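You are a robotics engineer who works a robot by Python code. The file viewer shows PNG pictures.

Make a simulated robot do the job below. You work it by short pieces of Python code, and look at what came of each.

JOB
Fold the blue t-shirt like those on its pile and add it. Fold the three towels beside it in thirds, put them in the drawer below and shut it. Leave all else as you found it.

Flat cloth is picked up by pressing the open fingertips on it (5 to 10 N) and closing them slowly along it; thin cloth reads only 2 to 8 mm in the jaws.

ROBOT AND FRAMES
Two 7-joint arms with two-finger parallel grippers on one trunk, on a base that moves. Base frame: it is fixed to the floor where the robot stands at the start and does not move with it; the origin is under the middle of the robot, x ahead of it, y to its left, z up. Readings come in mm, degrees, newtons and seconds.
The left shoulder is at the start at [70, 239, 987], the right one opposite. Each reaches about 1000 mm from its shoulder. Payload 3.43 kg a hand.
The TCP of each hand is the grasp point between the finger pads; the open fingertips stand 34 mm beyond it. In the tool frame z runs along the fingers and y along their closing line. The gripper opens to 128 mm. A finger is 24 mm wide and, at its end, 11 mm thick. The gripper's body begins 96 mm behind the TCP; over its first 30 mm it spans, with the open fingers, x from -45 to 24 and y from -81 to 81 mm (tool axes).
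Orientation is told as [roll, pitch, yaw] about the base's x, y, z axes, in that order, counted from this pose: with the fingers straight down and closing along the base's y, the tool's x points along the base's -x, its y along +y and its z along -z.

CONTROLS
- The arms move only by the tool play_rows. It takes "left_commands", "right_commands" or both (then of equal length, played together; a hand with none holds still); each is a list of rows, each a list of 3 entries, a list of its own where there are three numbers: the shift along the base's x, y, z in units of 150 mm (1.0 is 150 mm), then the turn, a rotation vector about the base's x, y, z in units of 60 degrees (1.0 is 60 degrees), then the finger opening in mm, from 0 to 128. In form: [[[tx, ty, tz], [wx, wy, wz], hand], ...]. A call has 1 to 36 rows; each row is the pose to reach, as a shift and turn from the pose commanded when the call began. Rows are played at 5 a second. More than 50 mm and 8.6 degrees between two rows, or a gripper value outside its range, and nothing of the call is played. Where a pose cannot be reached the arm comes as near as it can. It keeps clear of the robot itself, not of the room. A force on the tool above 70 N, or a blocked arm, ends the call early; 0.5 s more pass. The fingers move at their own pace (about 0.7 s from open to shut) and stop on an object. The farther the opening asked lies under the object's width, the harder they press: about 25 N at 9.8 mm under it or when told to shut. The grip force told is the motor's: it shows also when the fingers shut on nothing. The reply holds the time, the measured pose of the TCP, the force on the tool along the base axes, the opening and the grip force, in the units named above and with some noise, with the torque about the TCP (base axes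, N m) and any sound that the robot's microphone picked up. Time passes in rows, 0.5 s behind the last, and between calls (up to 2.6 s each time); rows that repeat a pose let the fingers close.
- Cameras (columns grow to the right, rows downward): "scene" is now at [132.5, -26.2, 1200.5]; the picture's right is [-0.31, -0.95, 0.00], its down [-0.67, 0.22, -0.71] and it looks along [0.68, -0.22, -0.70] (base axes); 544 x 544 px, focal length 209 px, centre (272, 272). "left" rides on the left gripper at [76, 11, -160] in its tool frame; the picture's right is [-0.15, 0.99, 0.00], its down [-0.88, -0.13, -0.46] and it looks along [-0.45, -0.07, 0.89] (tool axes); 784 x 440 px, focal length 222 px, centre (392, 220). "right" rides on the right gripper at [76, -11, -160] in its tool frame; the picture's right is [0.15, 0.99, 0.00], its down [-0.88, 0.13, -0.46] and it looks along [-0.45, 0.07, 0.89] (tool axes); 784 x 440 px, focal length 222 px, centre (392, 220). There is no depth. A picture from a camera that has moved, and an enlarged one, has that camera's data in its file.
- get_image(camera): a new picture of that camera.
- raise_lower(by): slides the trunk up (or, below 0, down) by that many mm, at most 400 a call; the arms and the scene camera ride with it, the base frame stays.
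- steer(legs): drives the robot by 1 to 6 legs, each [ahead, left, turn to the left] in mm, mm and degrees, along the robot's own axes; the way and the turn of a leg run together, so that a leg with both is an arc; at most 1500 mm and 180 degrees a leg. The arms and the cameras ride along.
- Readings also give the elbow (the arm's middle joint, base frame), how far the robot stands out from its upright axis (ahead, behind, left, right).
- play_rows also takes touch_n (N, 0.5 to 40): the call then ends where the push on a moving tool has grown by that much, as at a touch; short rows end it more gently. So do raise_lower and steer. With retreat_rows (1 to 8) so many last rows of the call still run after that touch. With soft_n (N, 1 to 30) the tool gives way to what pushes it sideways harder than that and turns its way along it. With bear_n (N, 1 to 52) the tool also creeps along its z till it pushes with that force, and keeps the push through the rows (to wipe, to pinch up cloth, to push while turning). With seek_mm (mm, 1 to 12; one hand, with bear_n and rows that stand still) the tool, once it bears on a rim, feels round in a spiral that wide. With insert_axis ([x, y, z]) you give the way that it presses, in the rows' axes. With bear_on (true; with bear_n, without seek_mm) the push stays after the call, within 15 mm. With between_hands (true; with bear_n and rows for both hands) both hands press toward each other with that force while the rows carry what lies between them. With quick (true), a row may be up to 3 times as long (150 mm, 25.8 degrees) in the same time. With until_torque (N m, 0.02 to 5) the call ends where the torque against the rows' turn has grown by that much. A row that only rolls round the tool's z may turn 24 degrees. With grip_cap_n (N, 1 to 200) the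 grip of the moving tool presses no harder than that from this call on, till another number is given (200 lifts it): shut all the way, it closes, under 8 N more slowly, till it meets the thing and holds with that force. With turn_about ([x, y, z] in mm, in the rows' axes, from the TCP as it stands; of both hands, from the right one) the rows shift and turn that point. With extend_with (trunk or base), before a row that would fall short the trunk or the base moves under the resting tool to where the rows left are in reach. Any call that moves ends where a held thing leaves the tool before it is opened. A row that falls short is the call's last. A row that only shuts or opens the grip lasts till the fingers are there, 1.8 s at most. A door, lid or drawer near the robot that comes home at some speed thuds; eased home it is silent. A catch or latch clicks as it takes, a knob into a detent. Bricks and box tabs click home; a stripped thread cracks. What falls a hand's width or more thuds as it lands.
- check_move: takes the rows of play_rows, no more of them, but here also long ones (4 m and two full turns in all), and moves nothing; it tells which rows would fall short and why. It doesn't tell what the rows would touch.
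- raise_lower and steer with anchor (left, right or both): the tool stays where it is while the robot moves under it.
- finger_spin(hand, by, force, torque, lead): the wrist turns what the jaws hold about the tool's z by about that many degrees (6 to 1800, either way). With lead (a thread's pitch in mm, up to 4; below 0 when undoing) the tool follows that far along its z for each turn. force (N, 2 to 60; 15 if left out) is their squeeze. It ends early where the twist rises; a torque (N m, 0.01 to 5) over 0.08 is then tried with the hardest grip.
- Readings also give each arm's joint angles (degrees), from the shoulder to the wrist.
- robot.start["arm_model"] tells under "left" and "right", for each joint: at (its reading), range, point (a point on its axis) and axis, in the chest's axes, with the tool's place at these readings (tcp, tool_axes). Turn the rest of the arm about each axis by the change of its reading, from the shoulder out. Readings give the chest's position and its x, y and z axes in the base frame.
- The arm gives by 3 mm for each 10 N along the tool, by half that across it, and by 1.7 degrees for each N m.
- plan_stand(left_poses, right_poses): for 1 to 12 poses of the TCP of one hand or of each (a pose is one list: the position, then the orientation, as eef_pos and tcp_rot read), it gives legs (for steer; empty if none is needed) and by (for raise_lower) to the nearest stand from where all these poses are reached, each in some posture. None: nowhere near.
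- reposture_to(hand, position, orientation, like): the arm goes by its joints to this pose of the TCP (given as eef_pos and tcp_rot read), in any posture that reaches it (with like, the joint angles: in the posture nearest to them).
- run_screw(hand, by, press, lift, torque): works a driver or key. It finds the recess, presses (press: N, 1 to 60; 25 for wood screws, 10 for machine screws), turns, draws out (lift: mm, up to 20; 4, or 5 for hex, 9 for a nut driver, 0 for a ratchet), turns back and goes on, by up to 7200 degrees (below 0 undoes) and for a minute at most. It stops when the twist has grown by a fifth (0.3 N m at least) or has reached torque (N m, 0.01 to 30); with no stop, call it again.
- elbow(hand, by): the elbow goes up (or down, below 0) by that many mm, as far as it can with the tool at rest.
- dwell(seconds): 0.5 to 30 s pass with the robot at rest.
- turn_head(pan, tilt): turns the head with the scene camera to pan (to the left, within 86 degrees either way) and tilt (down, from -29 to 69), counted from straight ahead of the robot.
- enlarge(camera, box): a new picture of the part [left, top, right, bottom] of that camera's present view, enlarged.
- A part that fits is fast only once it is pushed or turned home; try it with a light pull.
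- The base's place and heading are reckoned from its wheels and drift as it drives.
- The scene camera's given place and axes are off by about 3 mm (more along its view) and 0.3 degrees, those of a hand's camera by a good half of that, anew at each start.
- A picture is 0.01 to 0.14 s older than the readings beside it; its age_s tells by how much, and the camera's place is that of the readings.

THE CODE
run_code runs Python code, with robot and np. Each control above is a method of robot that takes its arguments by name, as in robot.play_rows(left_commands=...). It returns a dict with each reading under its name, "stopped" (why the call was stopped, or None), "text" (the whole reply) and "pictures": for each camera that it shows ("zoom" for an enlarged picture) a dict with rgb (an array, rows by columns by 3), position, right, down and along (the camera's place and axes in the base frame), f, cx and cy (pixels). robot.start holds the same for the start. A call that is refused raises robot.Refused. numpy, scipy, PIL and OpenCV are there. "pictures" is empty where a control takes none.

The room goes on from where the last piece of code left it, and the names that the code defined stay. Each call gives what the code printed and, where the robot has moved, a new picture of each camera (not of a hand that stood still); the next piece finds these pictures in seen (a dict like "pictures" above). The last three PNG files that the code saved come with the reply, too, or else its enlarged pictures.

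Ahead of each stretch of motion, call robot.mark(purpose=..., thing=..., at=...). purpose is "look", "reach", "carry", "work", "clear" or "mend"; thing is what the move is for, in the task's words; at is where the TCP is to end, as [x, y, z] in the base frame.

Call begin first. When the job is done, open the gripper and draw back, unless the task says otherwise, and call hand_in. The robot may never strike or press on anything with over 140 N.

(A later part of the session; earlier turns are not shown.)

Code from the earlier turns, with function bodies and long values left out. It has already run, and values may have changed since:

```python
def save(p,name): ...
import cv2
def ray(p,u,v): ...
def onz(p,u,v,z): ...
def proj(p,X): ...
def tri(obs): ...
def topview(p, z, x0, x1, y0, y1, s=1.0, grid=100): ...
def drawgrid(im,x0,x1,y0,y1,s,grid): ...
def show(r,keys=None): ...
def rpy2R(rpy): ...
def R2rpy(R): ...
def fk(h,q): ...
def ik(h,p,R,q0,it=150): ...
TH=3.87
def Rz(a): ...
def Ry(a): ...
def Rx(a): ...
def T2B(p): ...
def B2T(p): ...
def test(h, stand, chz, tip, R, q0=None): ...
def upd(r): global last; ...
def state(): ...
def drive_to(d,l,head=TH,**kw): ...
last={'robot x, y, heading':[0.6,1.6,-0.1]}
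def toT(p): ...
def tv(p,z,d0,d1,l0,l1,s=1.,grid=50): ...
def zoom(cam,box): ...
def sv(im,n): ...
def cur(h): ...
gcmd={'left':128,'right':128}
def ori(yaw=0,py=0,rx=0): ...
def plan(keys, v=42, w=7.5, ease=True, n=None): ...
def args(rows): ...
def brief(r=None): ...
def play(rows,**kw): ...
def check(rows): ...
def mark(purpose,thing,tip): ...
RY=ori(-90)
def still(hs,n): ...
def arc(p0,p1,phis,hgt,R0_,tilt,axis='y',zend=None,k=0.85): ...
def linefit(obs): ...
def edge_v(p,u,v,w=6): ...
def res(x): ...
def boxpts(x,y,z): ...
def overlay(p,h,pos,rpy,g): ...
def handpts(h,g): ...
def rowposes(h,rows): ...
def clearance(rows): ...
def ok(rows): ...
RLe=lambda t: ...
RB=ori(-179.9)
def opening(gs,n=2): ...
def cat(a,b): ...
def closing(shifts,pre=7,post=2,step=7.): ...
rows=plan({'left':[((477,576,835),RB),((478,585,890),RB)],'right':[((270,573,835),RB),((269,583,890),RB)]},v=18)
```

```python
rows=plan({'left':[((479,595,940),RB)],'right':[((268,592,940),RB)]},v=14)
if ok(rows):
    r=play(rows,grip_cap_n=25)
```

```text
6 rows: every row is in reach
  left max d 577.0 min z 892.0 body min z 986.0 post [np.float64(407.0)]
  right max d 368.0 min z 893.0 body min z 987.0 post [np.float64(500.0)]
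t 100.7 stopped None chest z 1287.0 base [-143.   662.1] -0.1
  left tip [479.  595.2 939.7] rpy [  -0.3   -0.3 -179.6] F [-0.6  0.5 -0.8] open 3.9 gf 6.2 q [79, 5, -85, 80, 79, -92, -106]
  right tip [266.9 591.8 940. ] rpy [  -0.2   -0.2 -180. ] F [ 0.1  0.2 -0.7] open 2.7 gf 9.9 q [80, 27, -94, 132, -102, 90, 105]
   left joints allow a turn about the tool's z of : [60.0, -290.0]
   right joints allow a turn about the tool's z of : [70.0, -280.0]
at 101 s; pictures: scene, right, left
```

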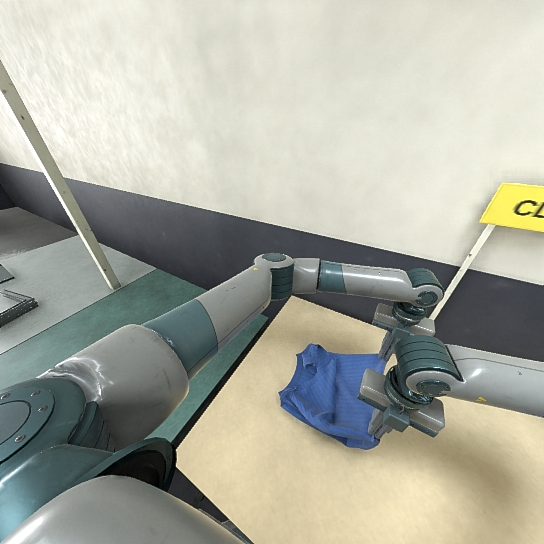

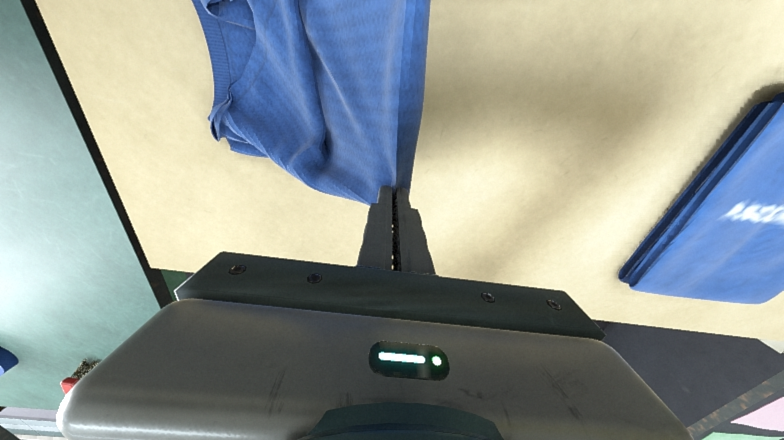

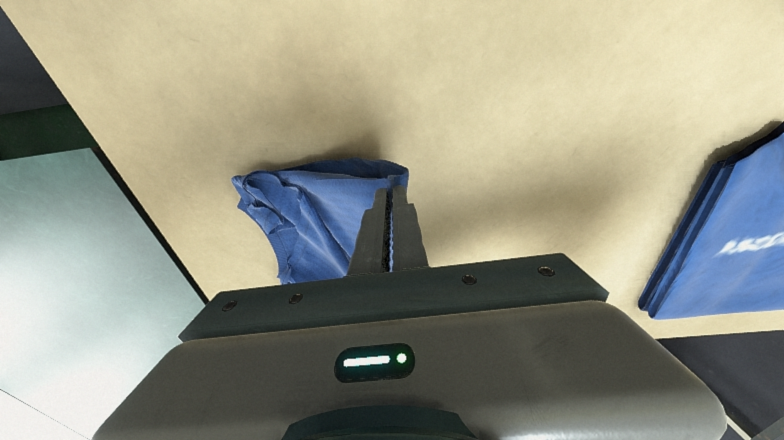

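```python
rows=plan({'left':[((479,610,1080),RB),((479,620,1215),RB)],'right':[((267,607,1080),RB),((267,617,1215),RB)]},v=26)
if ok(rows):
    r=play(rows)
    save(zoom('scene',[250,280,450,480]),'z3.png')
```

```text
13 rows: every row is in reach
  left max d 578.0 min z 953.0 body min z 1047.0 post [np.float64(414.0)]
  right max d 366.0 min z 953.0 body min z 1047.0 post [np.float64(508.0)]
t 107.9 stopped None chest z 1286.9 base [-143.   662.1] -0.1
  left tip [ 479.3  620.3 1215.3] rpy [  0.1  -0.1 179.8] F [-0.4 -0.3 -1.5] open 3.9 gf 5.9 q [107, 7, -84, 76, 105, -101, -109]
  right tip [ 267.4  617.3 1214.6] rpy [   0.2    0.  -180. ] F [ 0.1 -0.  -1.4] open 2.7 gf 10.0 q [107, 22, -73, 122, -64, 100, 105]
   left joints allow a turn about the tool's z of : [60.0, -310.0]
   right joints allow a turn about the tool's z of : [130.0, -280.0]
at 109 s; pictures: scene, right, left, z3.png
```

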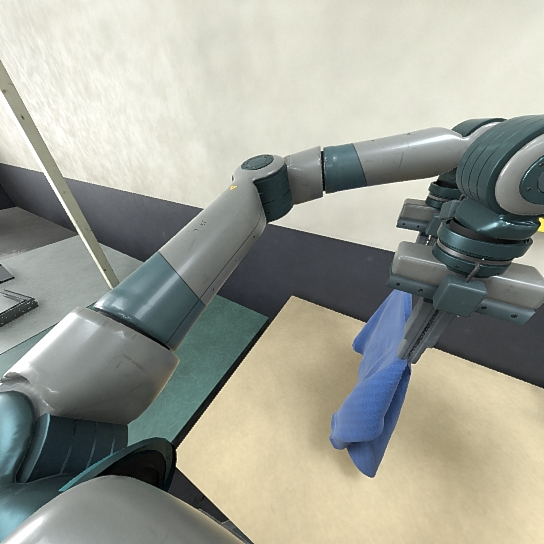

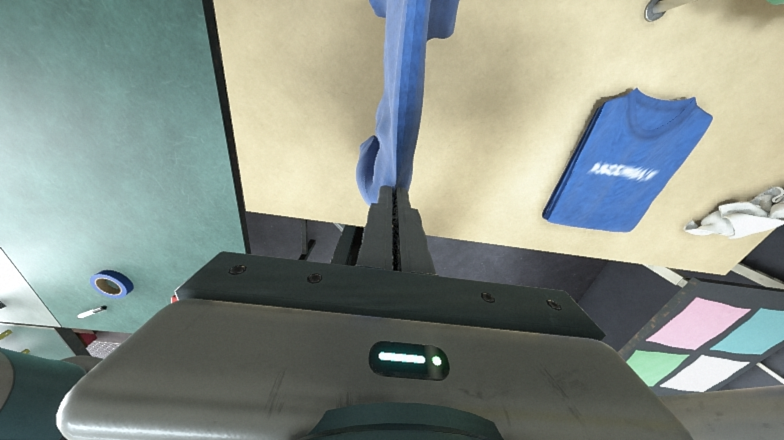

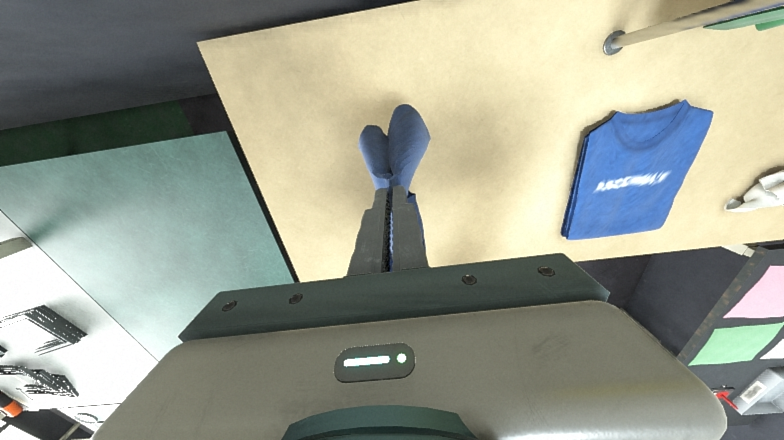

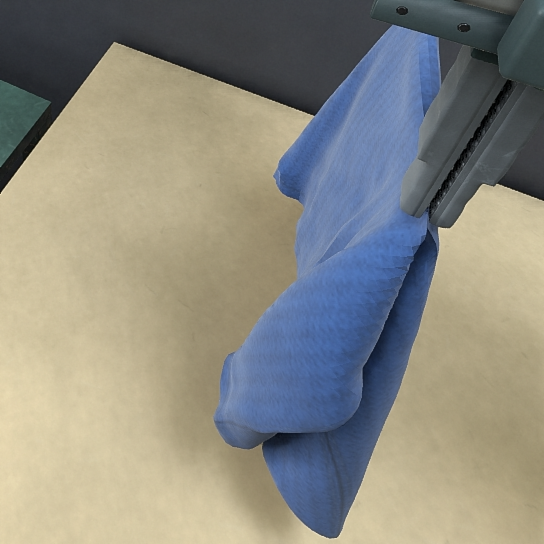

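```python
pl,Rl=cur('left');pr,Rr=cur('right'); mid=(pl+pr)/2; half=(pl-pr)/2
kl=[];kr=[]
for f in np.linspace(0,1,7)[1:]:
    m=mid+f*(np.array([430,610,1222])-mid); Q=Rz(f*90-f*np.degrees(np.arctan2(half[1],half[0])))
    kl.append((m+Q@half,ori(-179.9+f*89.9))); kr.append((m-Q@half,ori(-179.9+f*89.9)))
rows=plan({'left':kl,'right':kr},v=25,w=5.5)
if ok(rows):
    r=play(rows)
    r=upd(robot.turn_head(pan=-10,tilt=45))
    save(zoom('scene',[150,170,400,420]),'z3.png')
```

```text
18 rows: every row is in reach
  left max d 587.0 min z 1215.0 body min z 1309.0 post [None]
  right max d 511.0 min z 1215.0 body min z 1309.0 post [None]
t 114.2 stopped None chest z 1287.0 base [-143.   662.1] -0.1
  left tip [ 429.9  716.  1222.2] rpy [ -0.1   0.1 -90.1] F [ 0.2 -0.5 -1.1] open 3.9 gf 6.2 q [114, 22, -92, 95, 113, -95, -16]
  right tip [ 429.4  503.7 1221.5] rpy [ -0.2   0.2 -90.1] F [-0.3  0.6 -1.4] open 2.3 gf 9.9 q [109, 34, -84, 101, -71, 103, -20]
   left joints allow a turn about the tool's z of : [160.0, -220.0]
   right joints allow a turn about the tool's z of : [220.0, -150.0]
at 116 s; pictures: scene, right, left, z3.png
```

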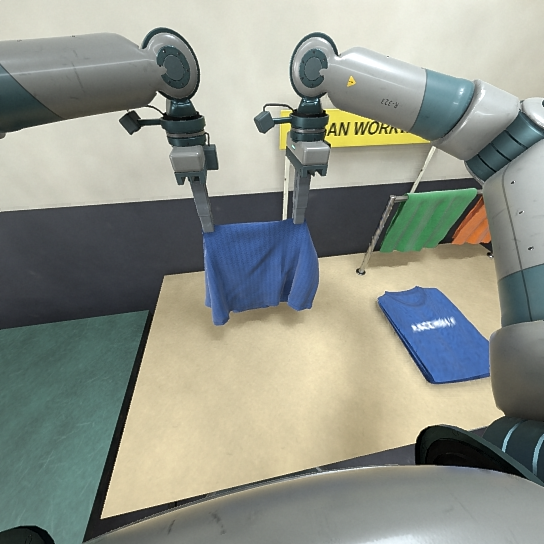

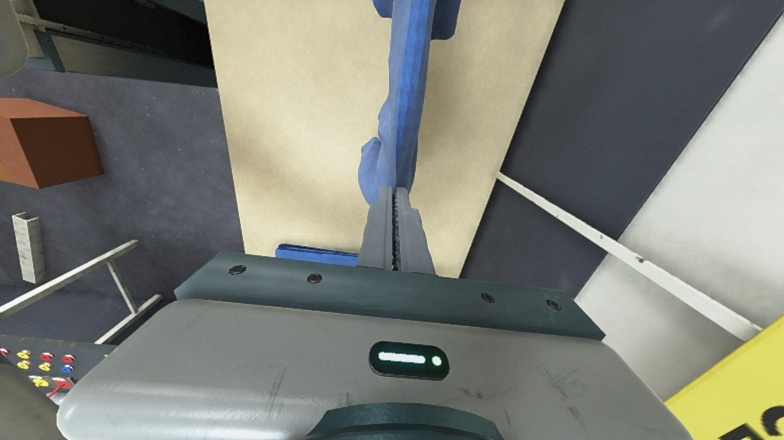

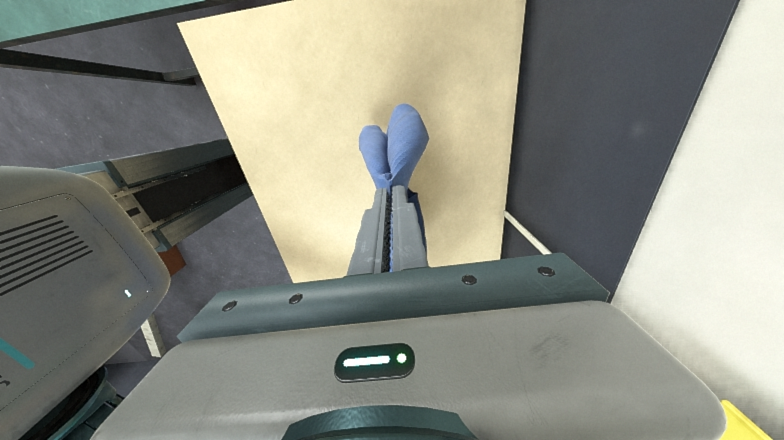

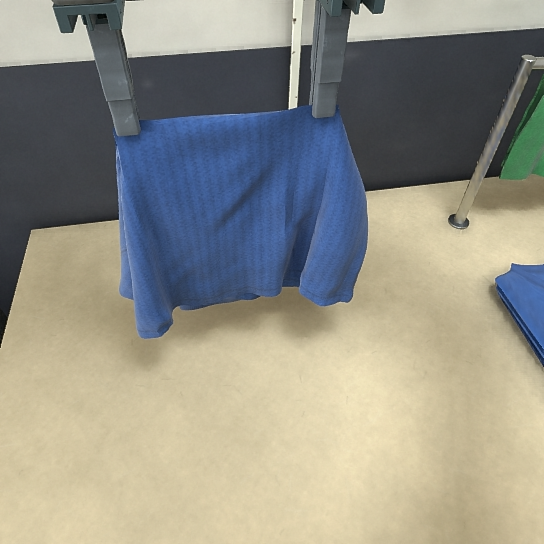

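```python
def ond(p,u,v,d):
    o,dr=ray(toT(p),u,v); return o+(d-o[0])/dr[0]*dr
Z=zoom('scene',[150,170,400,420])
for nm,u,v,d in [('hem mid',230,299,420),('collar',195,308,440),('hemL',150,338,385),('hemR',330,305,395),('collarL',122,295,445),('R side',367,225,425),('L side',117,200,440)]: print(nm,ond(Z,u,v,d))
def frontview(p,d,l0,l1,z0,z1,s=1.):
    p=toT(p);W=int((l1-l0)*s);Hh=int((z1-z0)*s)
    ls=l1-(np.arange(W)+.5)/s; zs=z1-(np.arange(Hh)+.5)/s
    X=np.stack([np.full((Hh,W),d),np.repeat(ls[None],Hh,0),np.repeat(zs[:,None],W,1)],-1)
    uv=proj(p,X).astype(np.float32)
    im=cv2.remap(np.ascontiguousarray(p['rgb']).astype(np.uint8),uv[...,0]-0.5,uv[...,1]-0.5,cv2.INTER_CUBIC)
    return drawgrid(im,z0,z1,l0,l1,s,50)
sv(frontview(Z,430,400,820,780,1260,1.2),'t1.png')
```

```text
hem mid [420.  630.3 903.8]
collar [440.  688.3 864.5]
hemL [385.  758.4 882. ]
hemR [395.  472.  883.5]
collarL [445.  794.7 919.5]
R side [ 425.   423.5 1029.5]
L side [ 440.   757.4 1117.3]
at 116 s; pictures: t1.png
```

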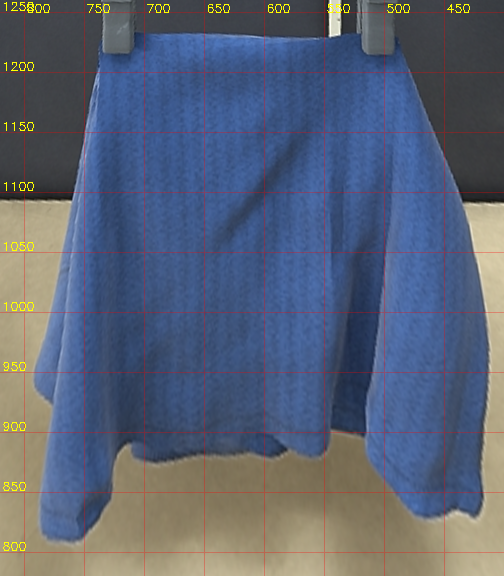

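```python
mark('mend','blue t-shirt: lay it down to close its side folds again',(335,716,825))
r=drive_to(-400,612); brief()
pl,Rl=cur('left');pr,Rr=cur('right')
cl=610
def both(d,z,R,w=106,c=None,g=None): 
    c=cl if c is None else c
    return ((d,c+w,z),R,g),((d,c-w,z),R,g)
def keys2(L): return {'left':[k[0] for k in L],'right':[k[1] for k in L]}
rows=plan(keys2([both(60,1220,RY),both(-15,1190,RY),both(-10,1150,RY),both(60,1095,RY)]),v=24)
ok(rows)
```

```text
t 118.9 stopped None chest z 1286.9 base [-401.7  610.6] -0.3
  left tip [ 170.7  663.1 1221.4] rpy [  0.    0.4 -90.4] F [ 0.2 -0.5 -1.1] open 3.9 gf 5.9 q [114, 22, -92, 95, 112, -95, -16]
  right tip [ 169.6  451.  1220.7] rpy [ -0.3   0.2 -90. ] F [-0.1  0.6 -1.1] open 2.3 gf 10.1 q [109, 34, -84, 101, -71, 103, -21]
16 rows: every row is in reach
  left max d 242.0 min z 1095.0 body min z 1189.0 post [np.float64(798.0)]
  right max d 241.0 min z 1095.0 body min z 1189.0 post [np.float64(658.0)]
at 120 s; pictures: scene, right, left
```

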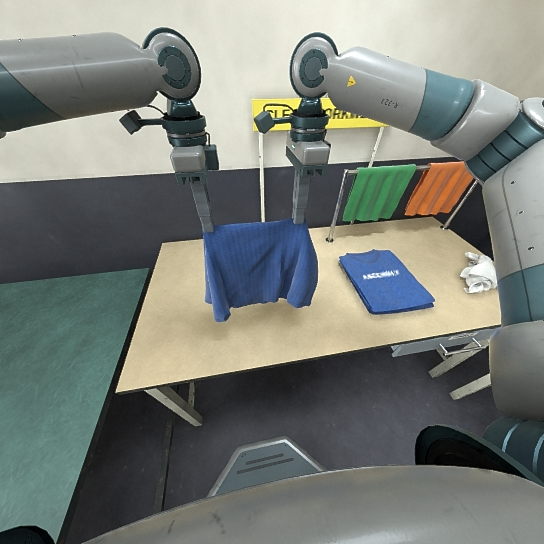

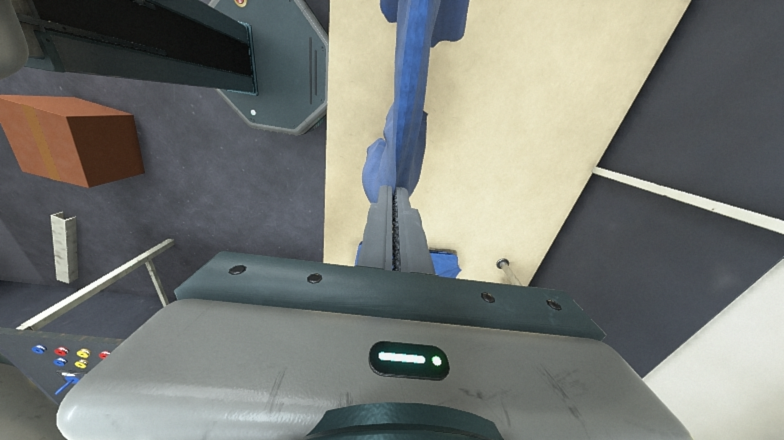

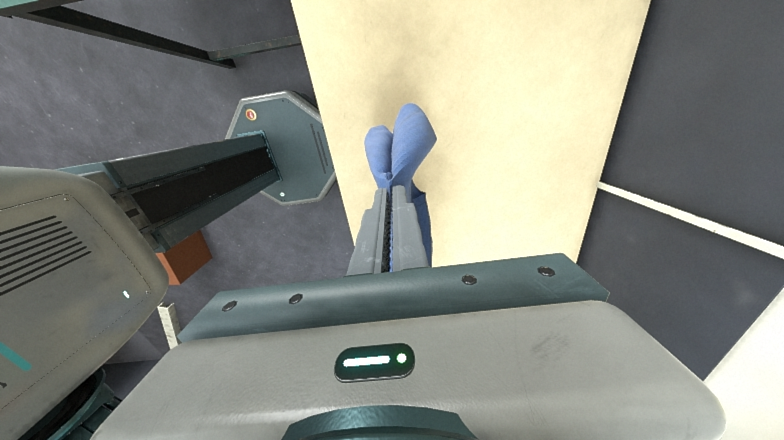

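```python
cl=580
rows=plan(keys2([both(30,1218,RY,c=570),both(-50,1185,RY),both(-45,1148,RY),both(60,1078,RY),both(200,950,RY),both(295,868,Ry(4)@RY),both(335,830,Ry(6)@RY)]),v=28)
if ok(rows):
    r=play(rows)
    Z=zoom('scene',[140,230,340,430]); sv(tv(Z,808,-100,450,300,900,1.3),'t1.png')
```

```text
30 rows: every row is in reach
  left max d 435.0 min z 829.0 body min z 922.0 post [np.float64(554.0)]
  right max d 435.0 min z 829.0 body min z 922.0 post [np.float64(359.0)]
t 129.0 stopped None chest z 1286.7 base [-401.6  610.7] -0.3
  left tip [334.  685.7 830.5] rpy [ -5.9   0.2 -90.2] F [-0.7 -0.3 -0.4] open 3.9 gf 5.5 q [80, 7, -103, 46, 96, -77, -50]
  right tip [334.  474.6 830.3] rpy [ -6.    0.2 -90.1] F [-0.3  0.4 -0.7] open 2.3 gf 9.7 q [78, 14, -98, 51, -88, 78, -53]
   left joints allow a turn about the tool's z of : [120.0, -220.0]
   right joints allow a turn about the tool's z of : [220.0, -110.0]
at 130 s; pictures: scene, right, left, t1.png
```

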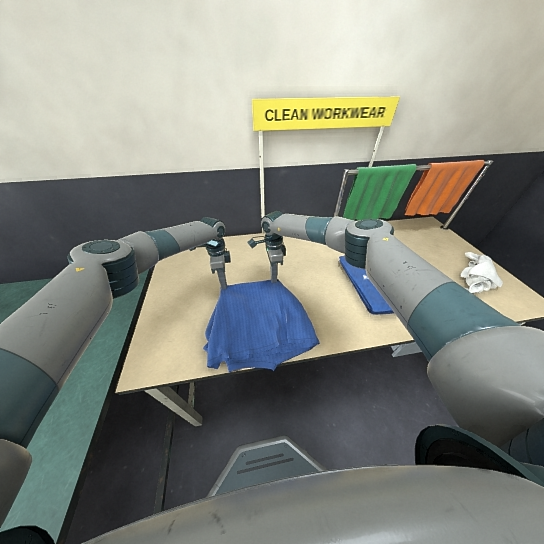

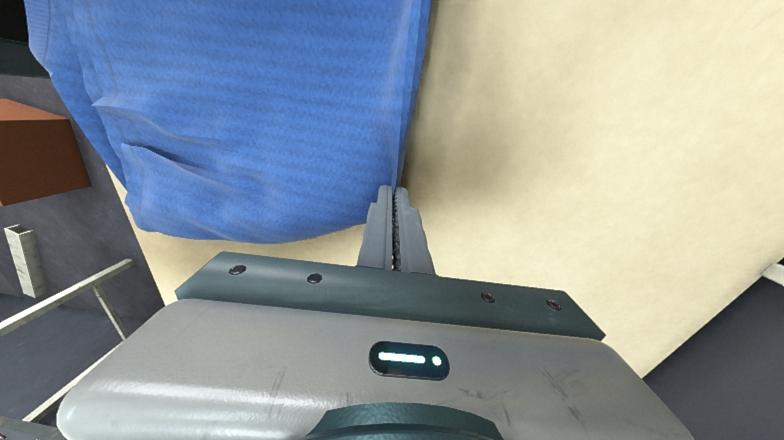

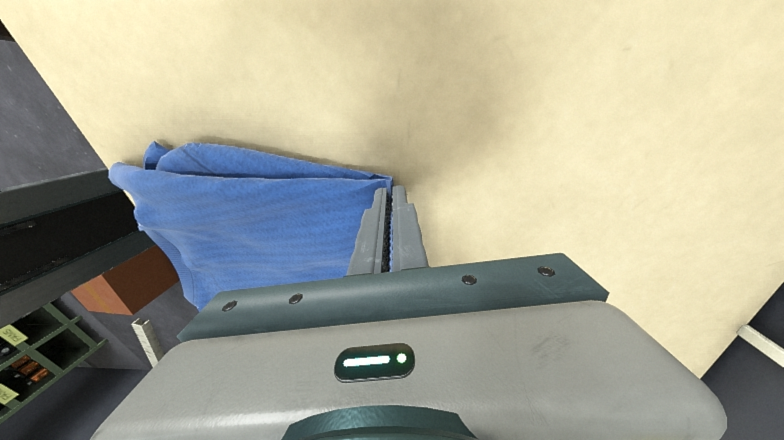

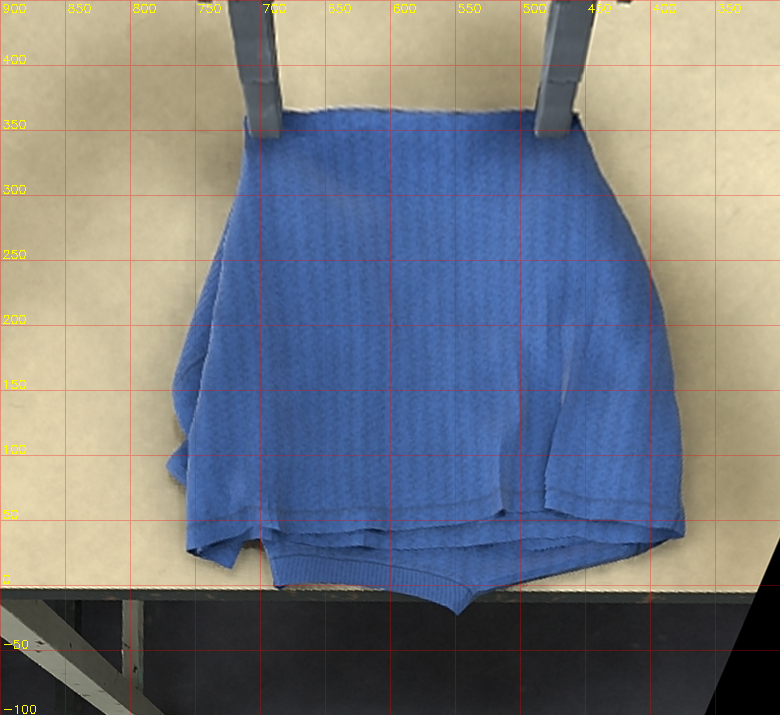

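```python
a=opening({'left':24,'right':24},2)
g0=dict(gcmd); gcmd.update(left=24,right=24)
b=plan({'left':[((338,686,860),Ry(4)@RY,30),((250,705,905),RY,36),((120,728,900),RY,40),((88,732,870),RY,40)],'right':[((338,474,860),Ry(4)@RY,30),((250,450,905),RY,36),((120,415,900),RY,40),((90,408,870),RY,40)]},v=40)
gcmd.update(g0); rows=cat(a,b)
def pics(): return {c:robot.get_image(camera=c)['pictures'][c] for c in ['scene','left','right']}
if ok(rows):
    mark('mend','blue t-shirt: hem corners',(88,732,870))
    r=play(rows,grip_cap_n=200)
    P=pics()
    sv(np.hstack([tv(P['left'],815,-50,400,550,850,1.5),tv(P['right'],815,-50,400,300,600,1.5)]),'t1.png')
```

```text
12 rows: every row is in reach
  left max d 434.0 min z 828.0 body min z 921.0 post [np.float64(553.0)]
  right max d 434.0 min z 828.0 body min z 921.0 post [np.float64(359.0)]
t 136.9 stopped None chest z 1287.1 base [-401.6  610.7] -0.3
  left tip [ 87.  732.6 870. ] rpy [ -0.1  -0.1 -89.9] F [ 0.5 -0.3  0. ] open 39.0 gf 0.0 q [88, 32, -112, 119, 76, -71, 0]
  right tip [ 89.3 407.6 870.3] rpy [  0.   -0.2 -90.1] F [ 0.4 -0.  -0.3] open 39.0 gf 0.1 q [83, 44, -105, 121, -106, 76, -11]
   left joints allow a turn about the tool's z of : [170.0, -180.0]
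   right joints allow a turn about the tool's z of : [190.0, -160.0]
at 137 s; pictures: scene, right, left, t1.png
```

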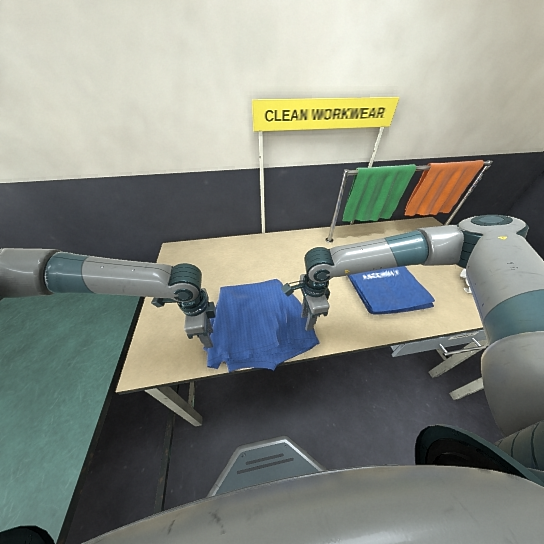

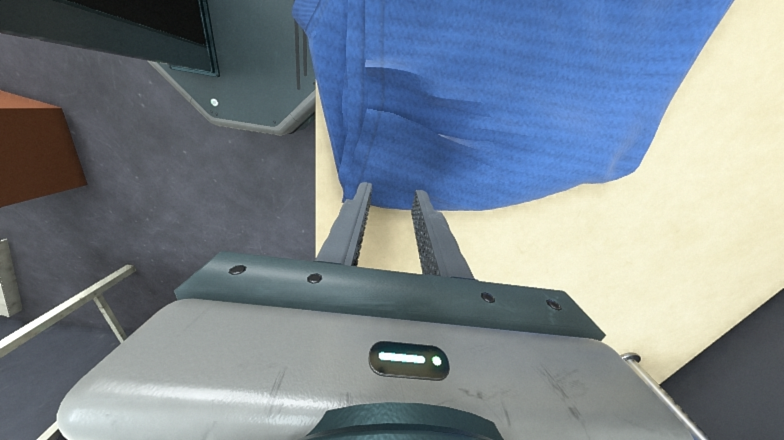

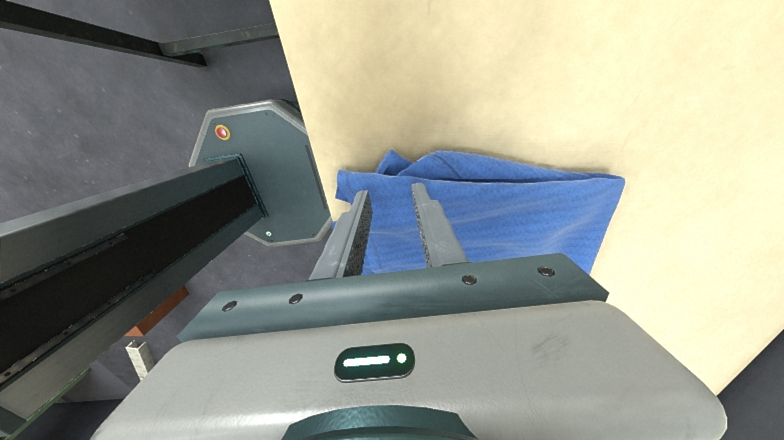

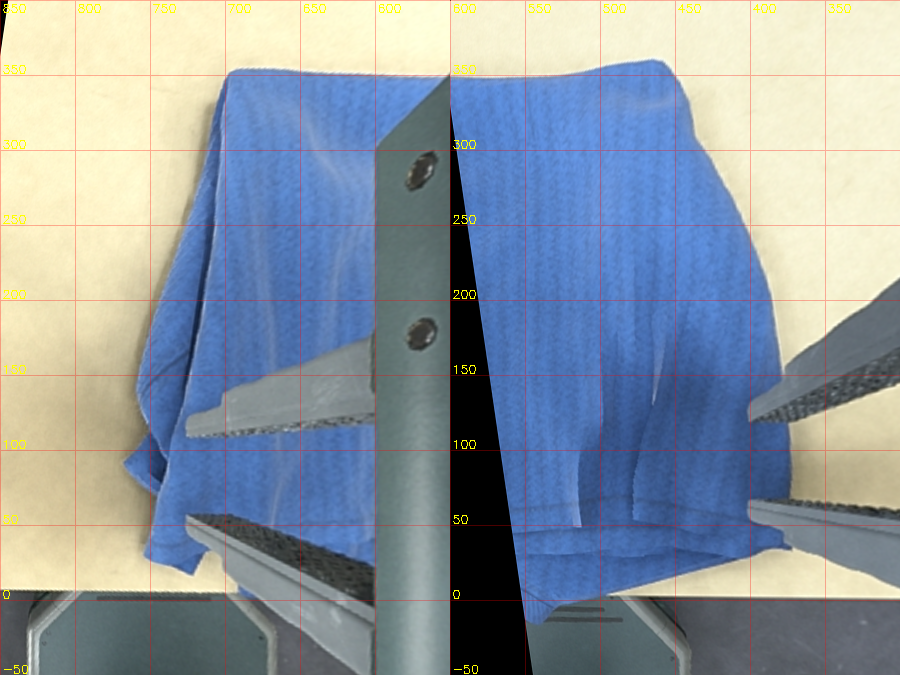

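```python
def closing(shifts,pre=7,post=3,step=6.5,lastg=12.):
    out={}; n=max(2,int((min(gcmd[h] for h in shifts)-lastg)//step))
    for h,s in shifts.items():
        s=Rz(TH)@np.array(s,float)/150; g=gcmd[h]
        gs=list(np.linspace(g,lastg,n+1)[1:])+[0.]*post
        out[h]=[[[0,0,0],[0,0,0],float(g)] for i in range(pre)]+[[(s*(1-x/g)).tolist(),[0,0,0],float(x)] for x in gs]
    return out
rows=plan({'left':[((74,716,825),RY,40)],'right':[((83,413,825),RY,40)]},v=25)
if ok(rows):
    r=play(rows)
    r=play(closing({'left':(12,0,0),'right':(12,0,0)},pre=11),bear_n=7)
    save(zoom('left',[300,130,480,260]),'z1.png'); save(zoom('right',[300,130,480,260]),'z2.png')
```

```text
4 rows: every row is in reach
  left max d 166.0 min z 825.0 body min z 919.0 post [np.float64(718.0)]
  right max d 169.0 min z 825.0 body min z 919.0 post [np.float64(506.0)]
t 138.4 stopped None chest z 1286.9 base [-401.6  610.7] -0.3
  left tip [ 75.1 715.9 824.9] rpy [ -0.   -0.1 -89.9] F [0.4 0.3 0.3] open 39.0 gf 0.1 q [83, 29, -114, 117, 71, -69, 3]
  right tip [ 82.9 413.2 824.8] rpy [ -0.1  -0.2 -90. ] F [ 0.1 -0.1 -0.3] open 39.0 gf 0.1 q [78, 42, -107, 118, -111, 73, -10]
   left joints allow a turn about the tool's z of : [180.0, -180.0]
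   right joints allow a turn about the tool's z of : [190.0, -170.0]
t 142.6 stopped None chest z 1287.0 base [-401.7  610.7] -0.3
  left tip [ 85.  715.4 811.7] rpy [ -0.1  -0.2 -89.9] F [-2.4  0.3  6.5] open 7.0 gf 8.7 q [82, 28, -114, 114, 71, -68, 1]
  right tip [ 94.1 413.4 806.7] rpy [  0.   0. -90.] F [-2.4  0.2  6.7] open 5.1 gf 5.8 q [76, 41, -107, 115, -111, 72, -12]
   left_mean force : [-2.13, -0.12, 6.04]
   right_mean force : [-2.71, -0.14, 6.75]
   left joints allow a turn about the tool's z of : [180.0, -180.0]
   right joints allow a turn about the tool's z of : [210.0, -170.0]
at 144 s; pictures: scene, right, left, z1.png, z2.png
```

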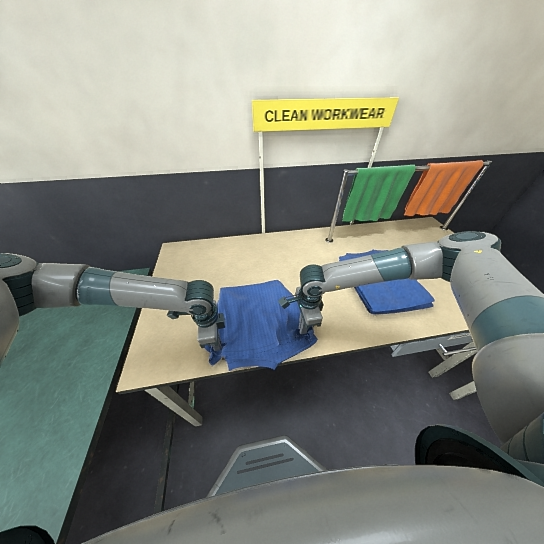

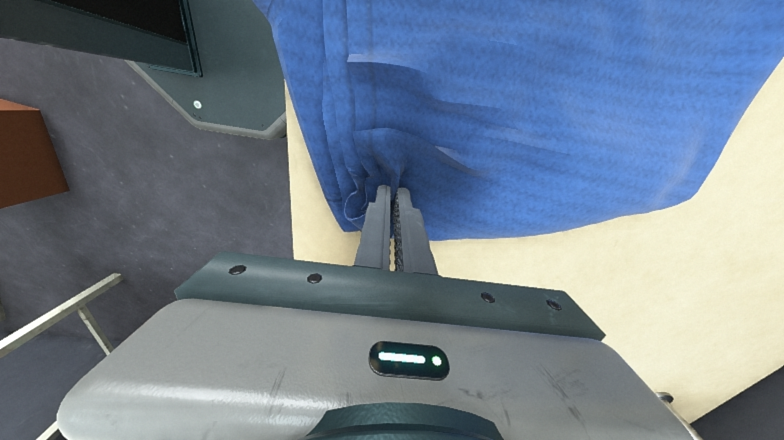

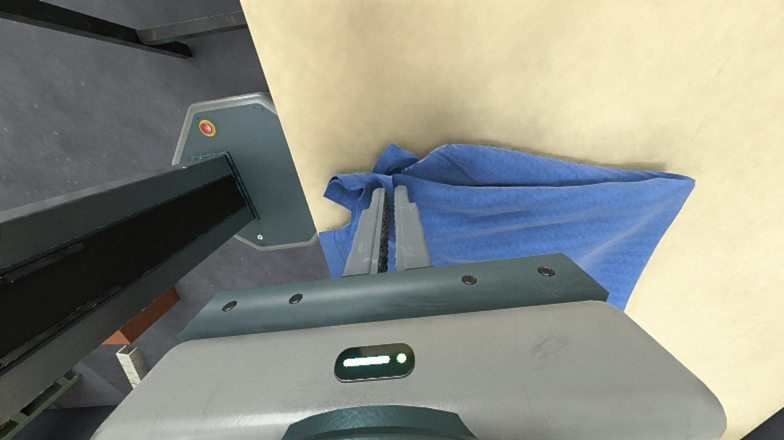

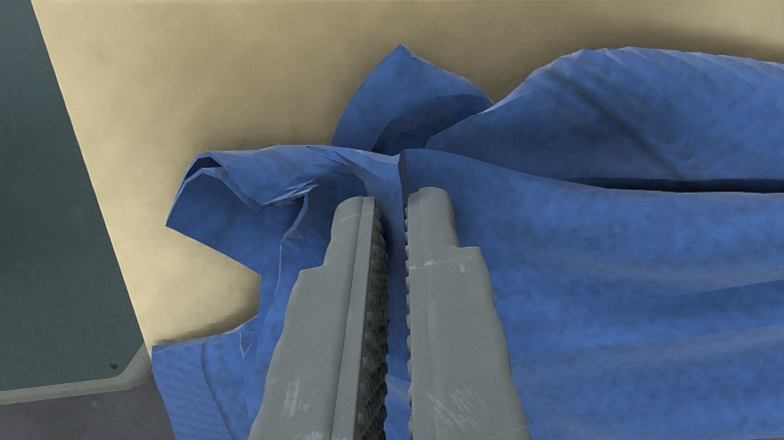

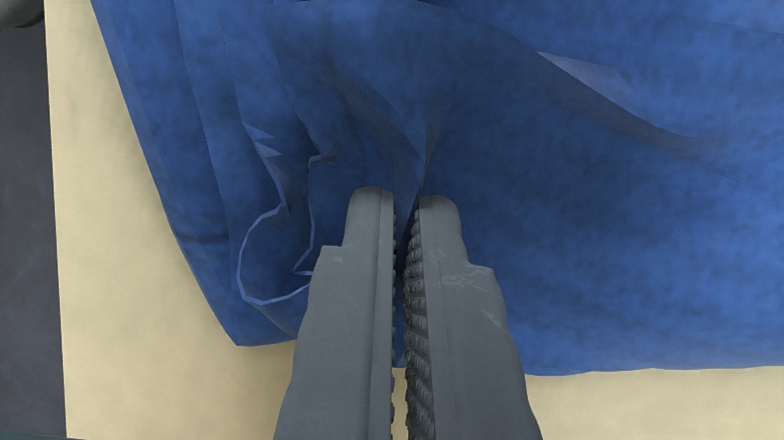

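```python
rows=plan({'left':[((92,716,850),RY),((170,718,950),RY)],'right':[((100,412,850),RY),((172,405,950),RY)]},v=24)
if ok(rows):
    mark('mend','blue t-shirt: open the middle fold',(620,720,820))
    r=play(rows)
    save(zoom('scene',[180,250,340,410]),'z3.png')
```

```text
9 rows: every row is in reach
  left max d 251.0 min z 823.0 body min z 917.0 post [np.float64(663.0)]
  right max d 253.0 min z 819.0 body min z 913.0 post [np.float64(432.0)]
t 148.6 stopped None chest z 1286.4 base [-401.7  610.7] -0.3
  left tip [171.8 718.6 947.5] rpy [  0.1   0.2 -90. ] F [ 0.1 -0.4 -0.3] open 4.7 gf 25.5 q [94, 29, -107, 106, 89, -75, -13]
  right tip [173.8 404.2 947.5] rpy [  0.   -0.1 -90.1] F [-0.1  0.6 -0.9] open 5.1 gf 5.5 q [90, 41, -100, 108, -94, 80, -23]
   left joints allow a turn about the tool's z of : [150.0, -180.0]
   right joints allow a turn about the tool's z of : [190.0, -140.0]
at 149 s; pictures: scene, right, left, z3.png
```

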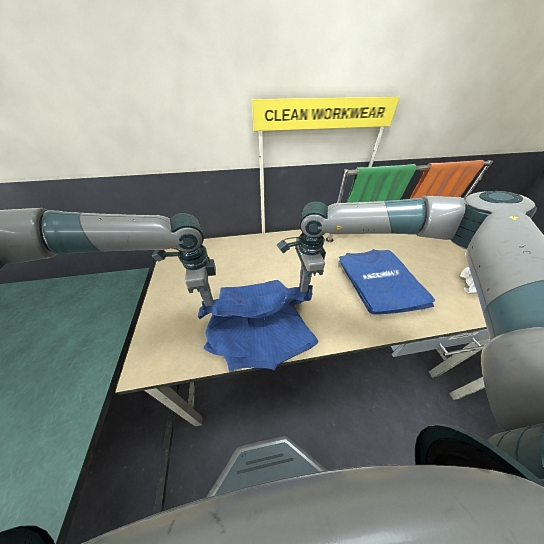

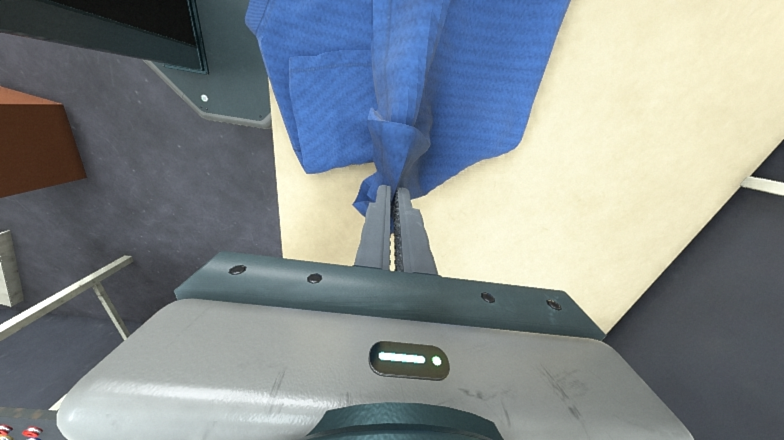

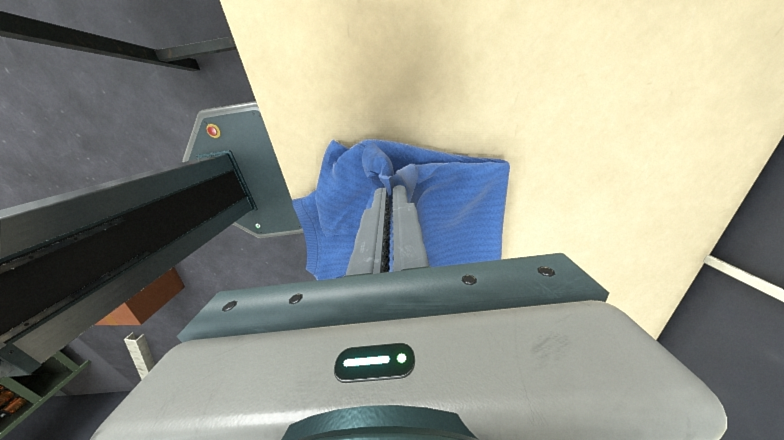

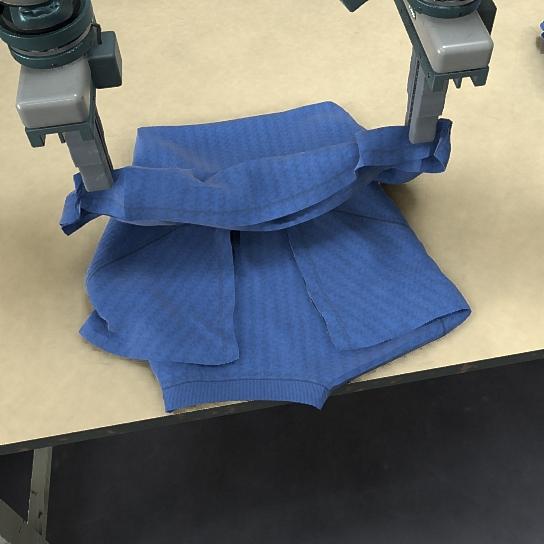

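```python
rows=plan({'left':[((240,722,1010),RY)],'right':[((244,402,1010),RY)]},v=30)
if ok(rows):
    r=play(rows)
    r=drive_to(-150,590); brief()
    rows=plan({'left':[((560,738,925),RY),((612,742,850),Ry(4)@RY),((625,742,822),Ry(6)@RY)],'right':[((565,418,925),RY),((617,418,850),Ry(4)@RY),((630,418,822),Ry(6)@RY)]},v=28)
    if ok(rows):
        r=play(rows)
        Z=zoom('scene',[90,240,400,544]); sv(tv(Z,806,-60,760,300,880,1.1),'t1.png')
```

```text
5 rows: every row is in reach
  left max d 321.0 min z 957.0 body min z 1051.0 post [np.float64(631.0)]
  right max d 325.0 min z 957.0 body min z 1051.0 post [np.float64(373.0)]
t 150.6 stopped None chest z 1287.6 base [-401.6  610.7] -0.3
  left tip [ 239.7  722.1 1010.2] rpy [  0.1   0.1 -90. ] F [ 0.4 -0.3 -0.5] open 4.7 gf 25.2 q [98, 26, -103, 93, 96, -80, -24]
  right tip [ 243.5  402.7 1010.3] rpy [  0.   0. -90.] F [-0.3 -0.1 -1.4] open 5.1 gf 5.6 q [94, 37, -96, 95, -88, 86, -33]
   left joints allow a turn about the tool's z of : [140.0, -200.0]
   right joints allow a turn about the tool's z of : [200.0, -130.0]
t 153.6 stopped None chest z 1287.6 base [-147.3  589.9] -0.3
  left tip [ 491.6  702.5 1009.3] rpy [ -0.1  -0.3 -89.8] F [ 0.3 -0.4 -0.7] open 4.7 gf 25.1 q [98, 26, -103, 93, 97, -80, -25]
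  right tip [ 495.7  383.3 1008.8] rpy [ -0.1   0.  -89.9] F [ 0.   0.2 -1.2] open 5.1 gf 5.7 q [94, 37, -96, 95, -88, 86, -33]
11 rows: every row is in reach
  left max d 725.0 min z 821.0 body min z 914.0 post [np.float64(550.0)]
  right max d 730.0 min z 821.0 body min z 914.0 post [np.float64(231.0)]
t 156.9 stopped None chest z 1287.7 base [-147.3  589.8] -0.3
  left tip [626.5 742.3 822. ] rpy [ -6.   -0.1 -90. ] F [-0.1 -0.3  0.4] open 4.7 gf 25.1 q [78, 5, -101, 28, 98, -78, -68]
  right tip [631.4 418.5 821.6] rpy [ -5.9   0.2 -90. ] F [-0.7  0.1 -0.6] open 5.1 gf 5.7 q [76, 6, -96, 24, -87, 80, -71]
   left joints allow a turn about the tool's z of : [100.0, -240.0]
   right joints allow a turn about the tool's z of : [240.0, -100.0]
at 157 s; pictures: scene, right, left, t1.png
```

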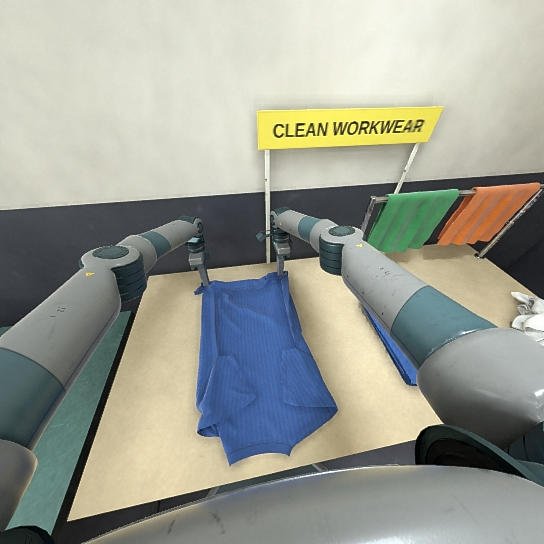

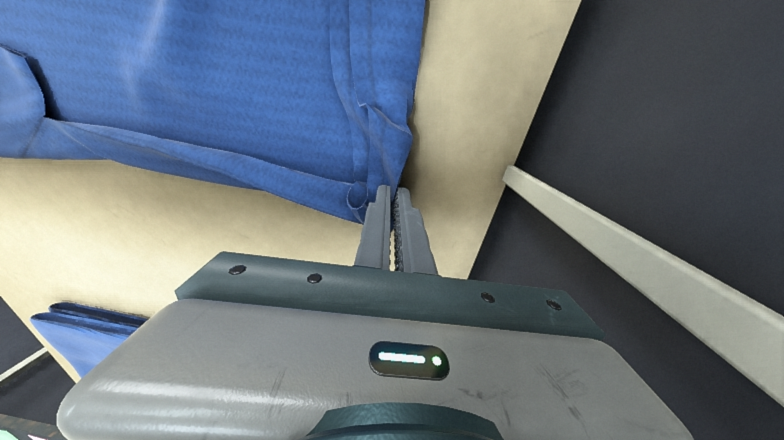

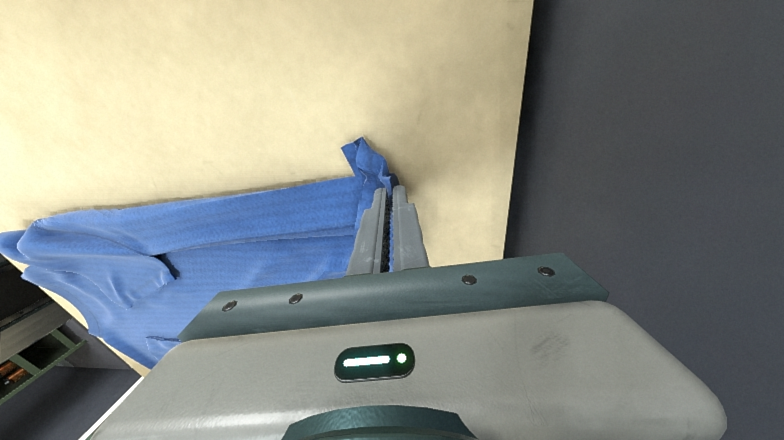

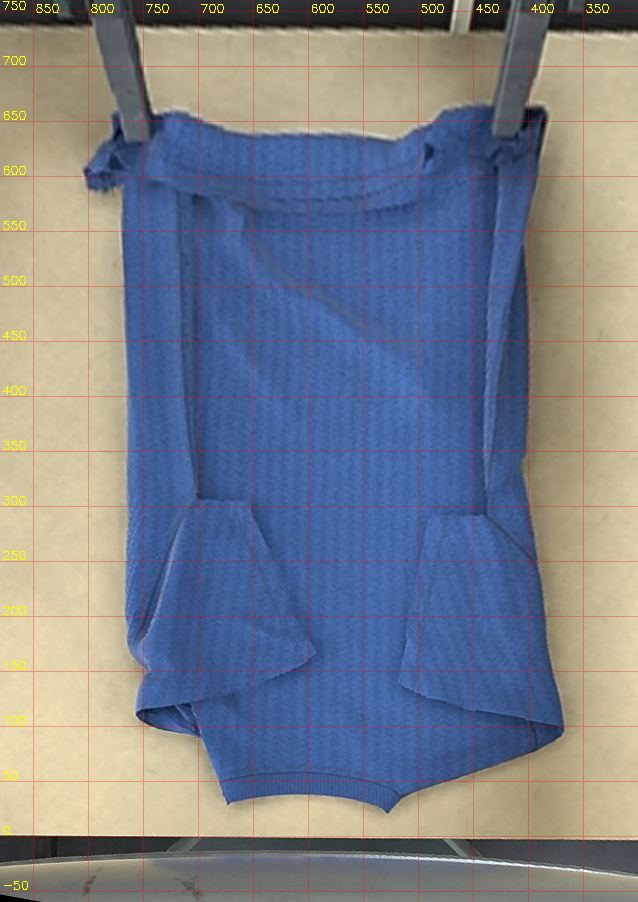

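```python
save(zoom('scene',[180,380,270,470]),'z1.png'); save(zoom('scene',[185,235,305,355]),'z2.png'); save(zoom('left',[0,130,420,366]),'z3.png')
```

```text
at 157 s; pictures: z1.png, z2.png, z3.png
```

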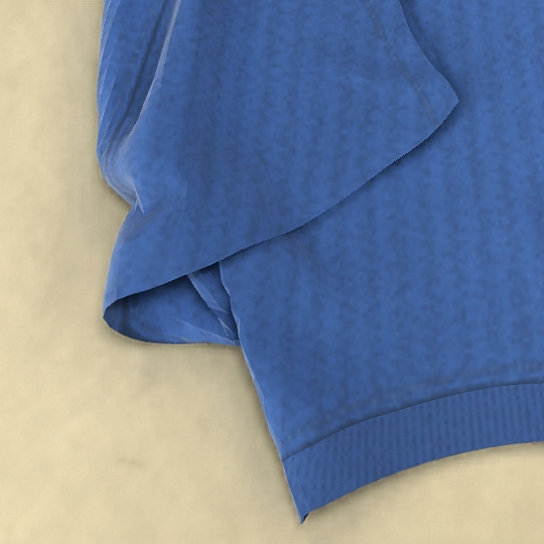

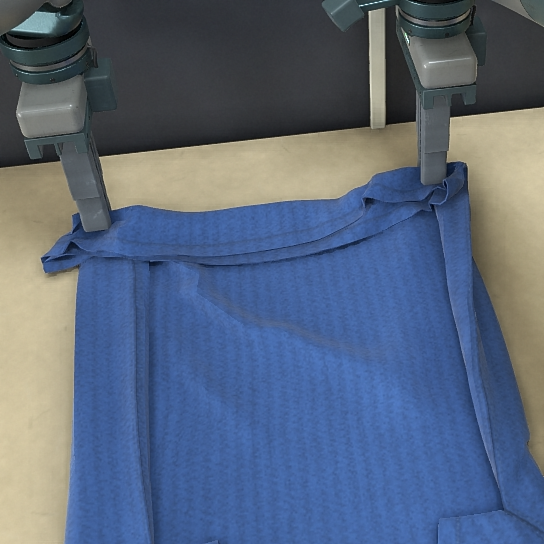

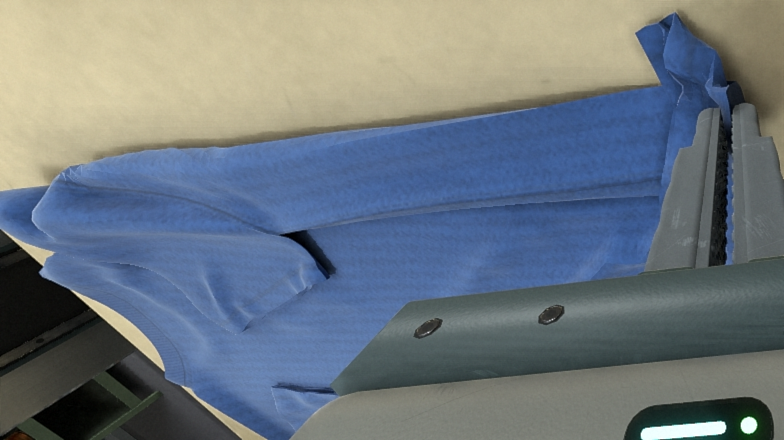

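```python
a=opening({'left':26,'right':26},2)
g0=dict(gcmd); gcmd.update(left=26,right=26)
b=plan({'left':[((630,744,850),Ry(4)@RY,30),((600,770,885),RY,34)],'right':[((635,418,850),Ry(4)@RY,30),((605,412,885),RY,34)]},v=30)
gcmd.update(g0); rows=cat(a,b)
if ok(rows):
    mark('mend','blue t-shirt: free corners of the hem',(600,770,885))
    r=play(rows)
    P=pics()
    sv(np.hstack([tv(zoom('left',[250,80,530,260]),808,500,720,660,860,3),tv(zoom('right',[250,80,530,260]),808,500,720,340,540,3)]),'t1.png')
    save(zoom('scene',[185,235,305,355]),'z2.png')
```

```text
7 rows: every row is in reach
  left max d 727.0 min z 819.0 body min z 912.0 post [np.float64(582.0)]
  right max d 731.0 min z 819.0 body min z 912.0 post [np.float64(250.0)]
t 159.2 stopped None chest z 1287.3 base [-147.2  589.8] -0.3
  left tip [597.8 770.2 885.3] rpy [ -0.1   0.2 -90. ] F [ 0.5 -0.4 -0.5] open 33.5 gf 0.0 q [86, 22, -105, 63, 94, -74, -48]
  right tip [602.8 411.5 885.9] rpy [ -0.1  -0.3 -90. ] F [ 0.4 -0.1 -0.7] open 32.4 gf 0.0 q [83, 21, -98, 61, -91, 78, -50]
   left joints allow a turn about the tool's z of : [120.0, -220.0]
   right joints allow a turn about the tool's z of : [220.0, -120.0]
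at 159 s; pictures: scene, right, left, t1.png, z2.png
```

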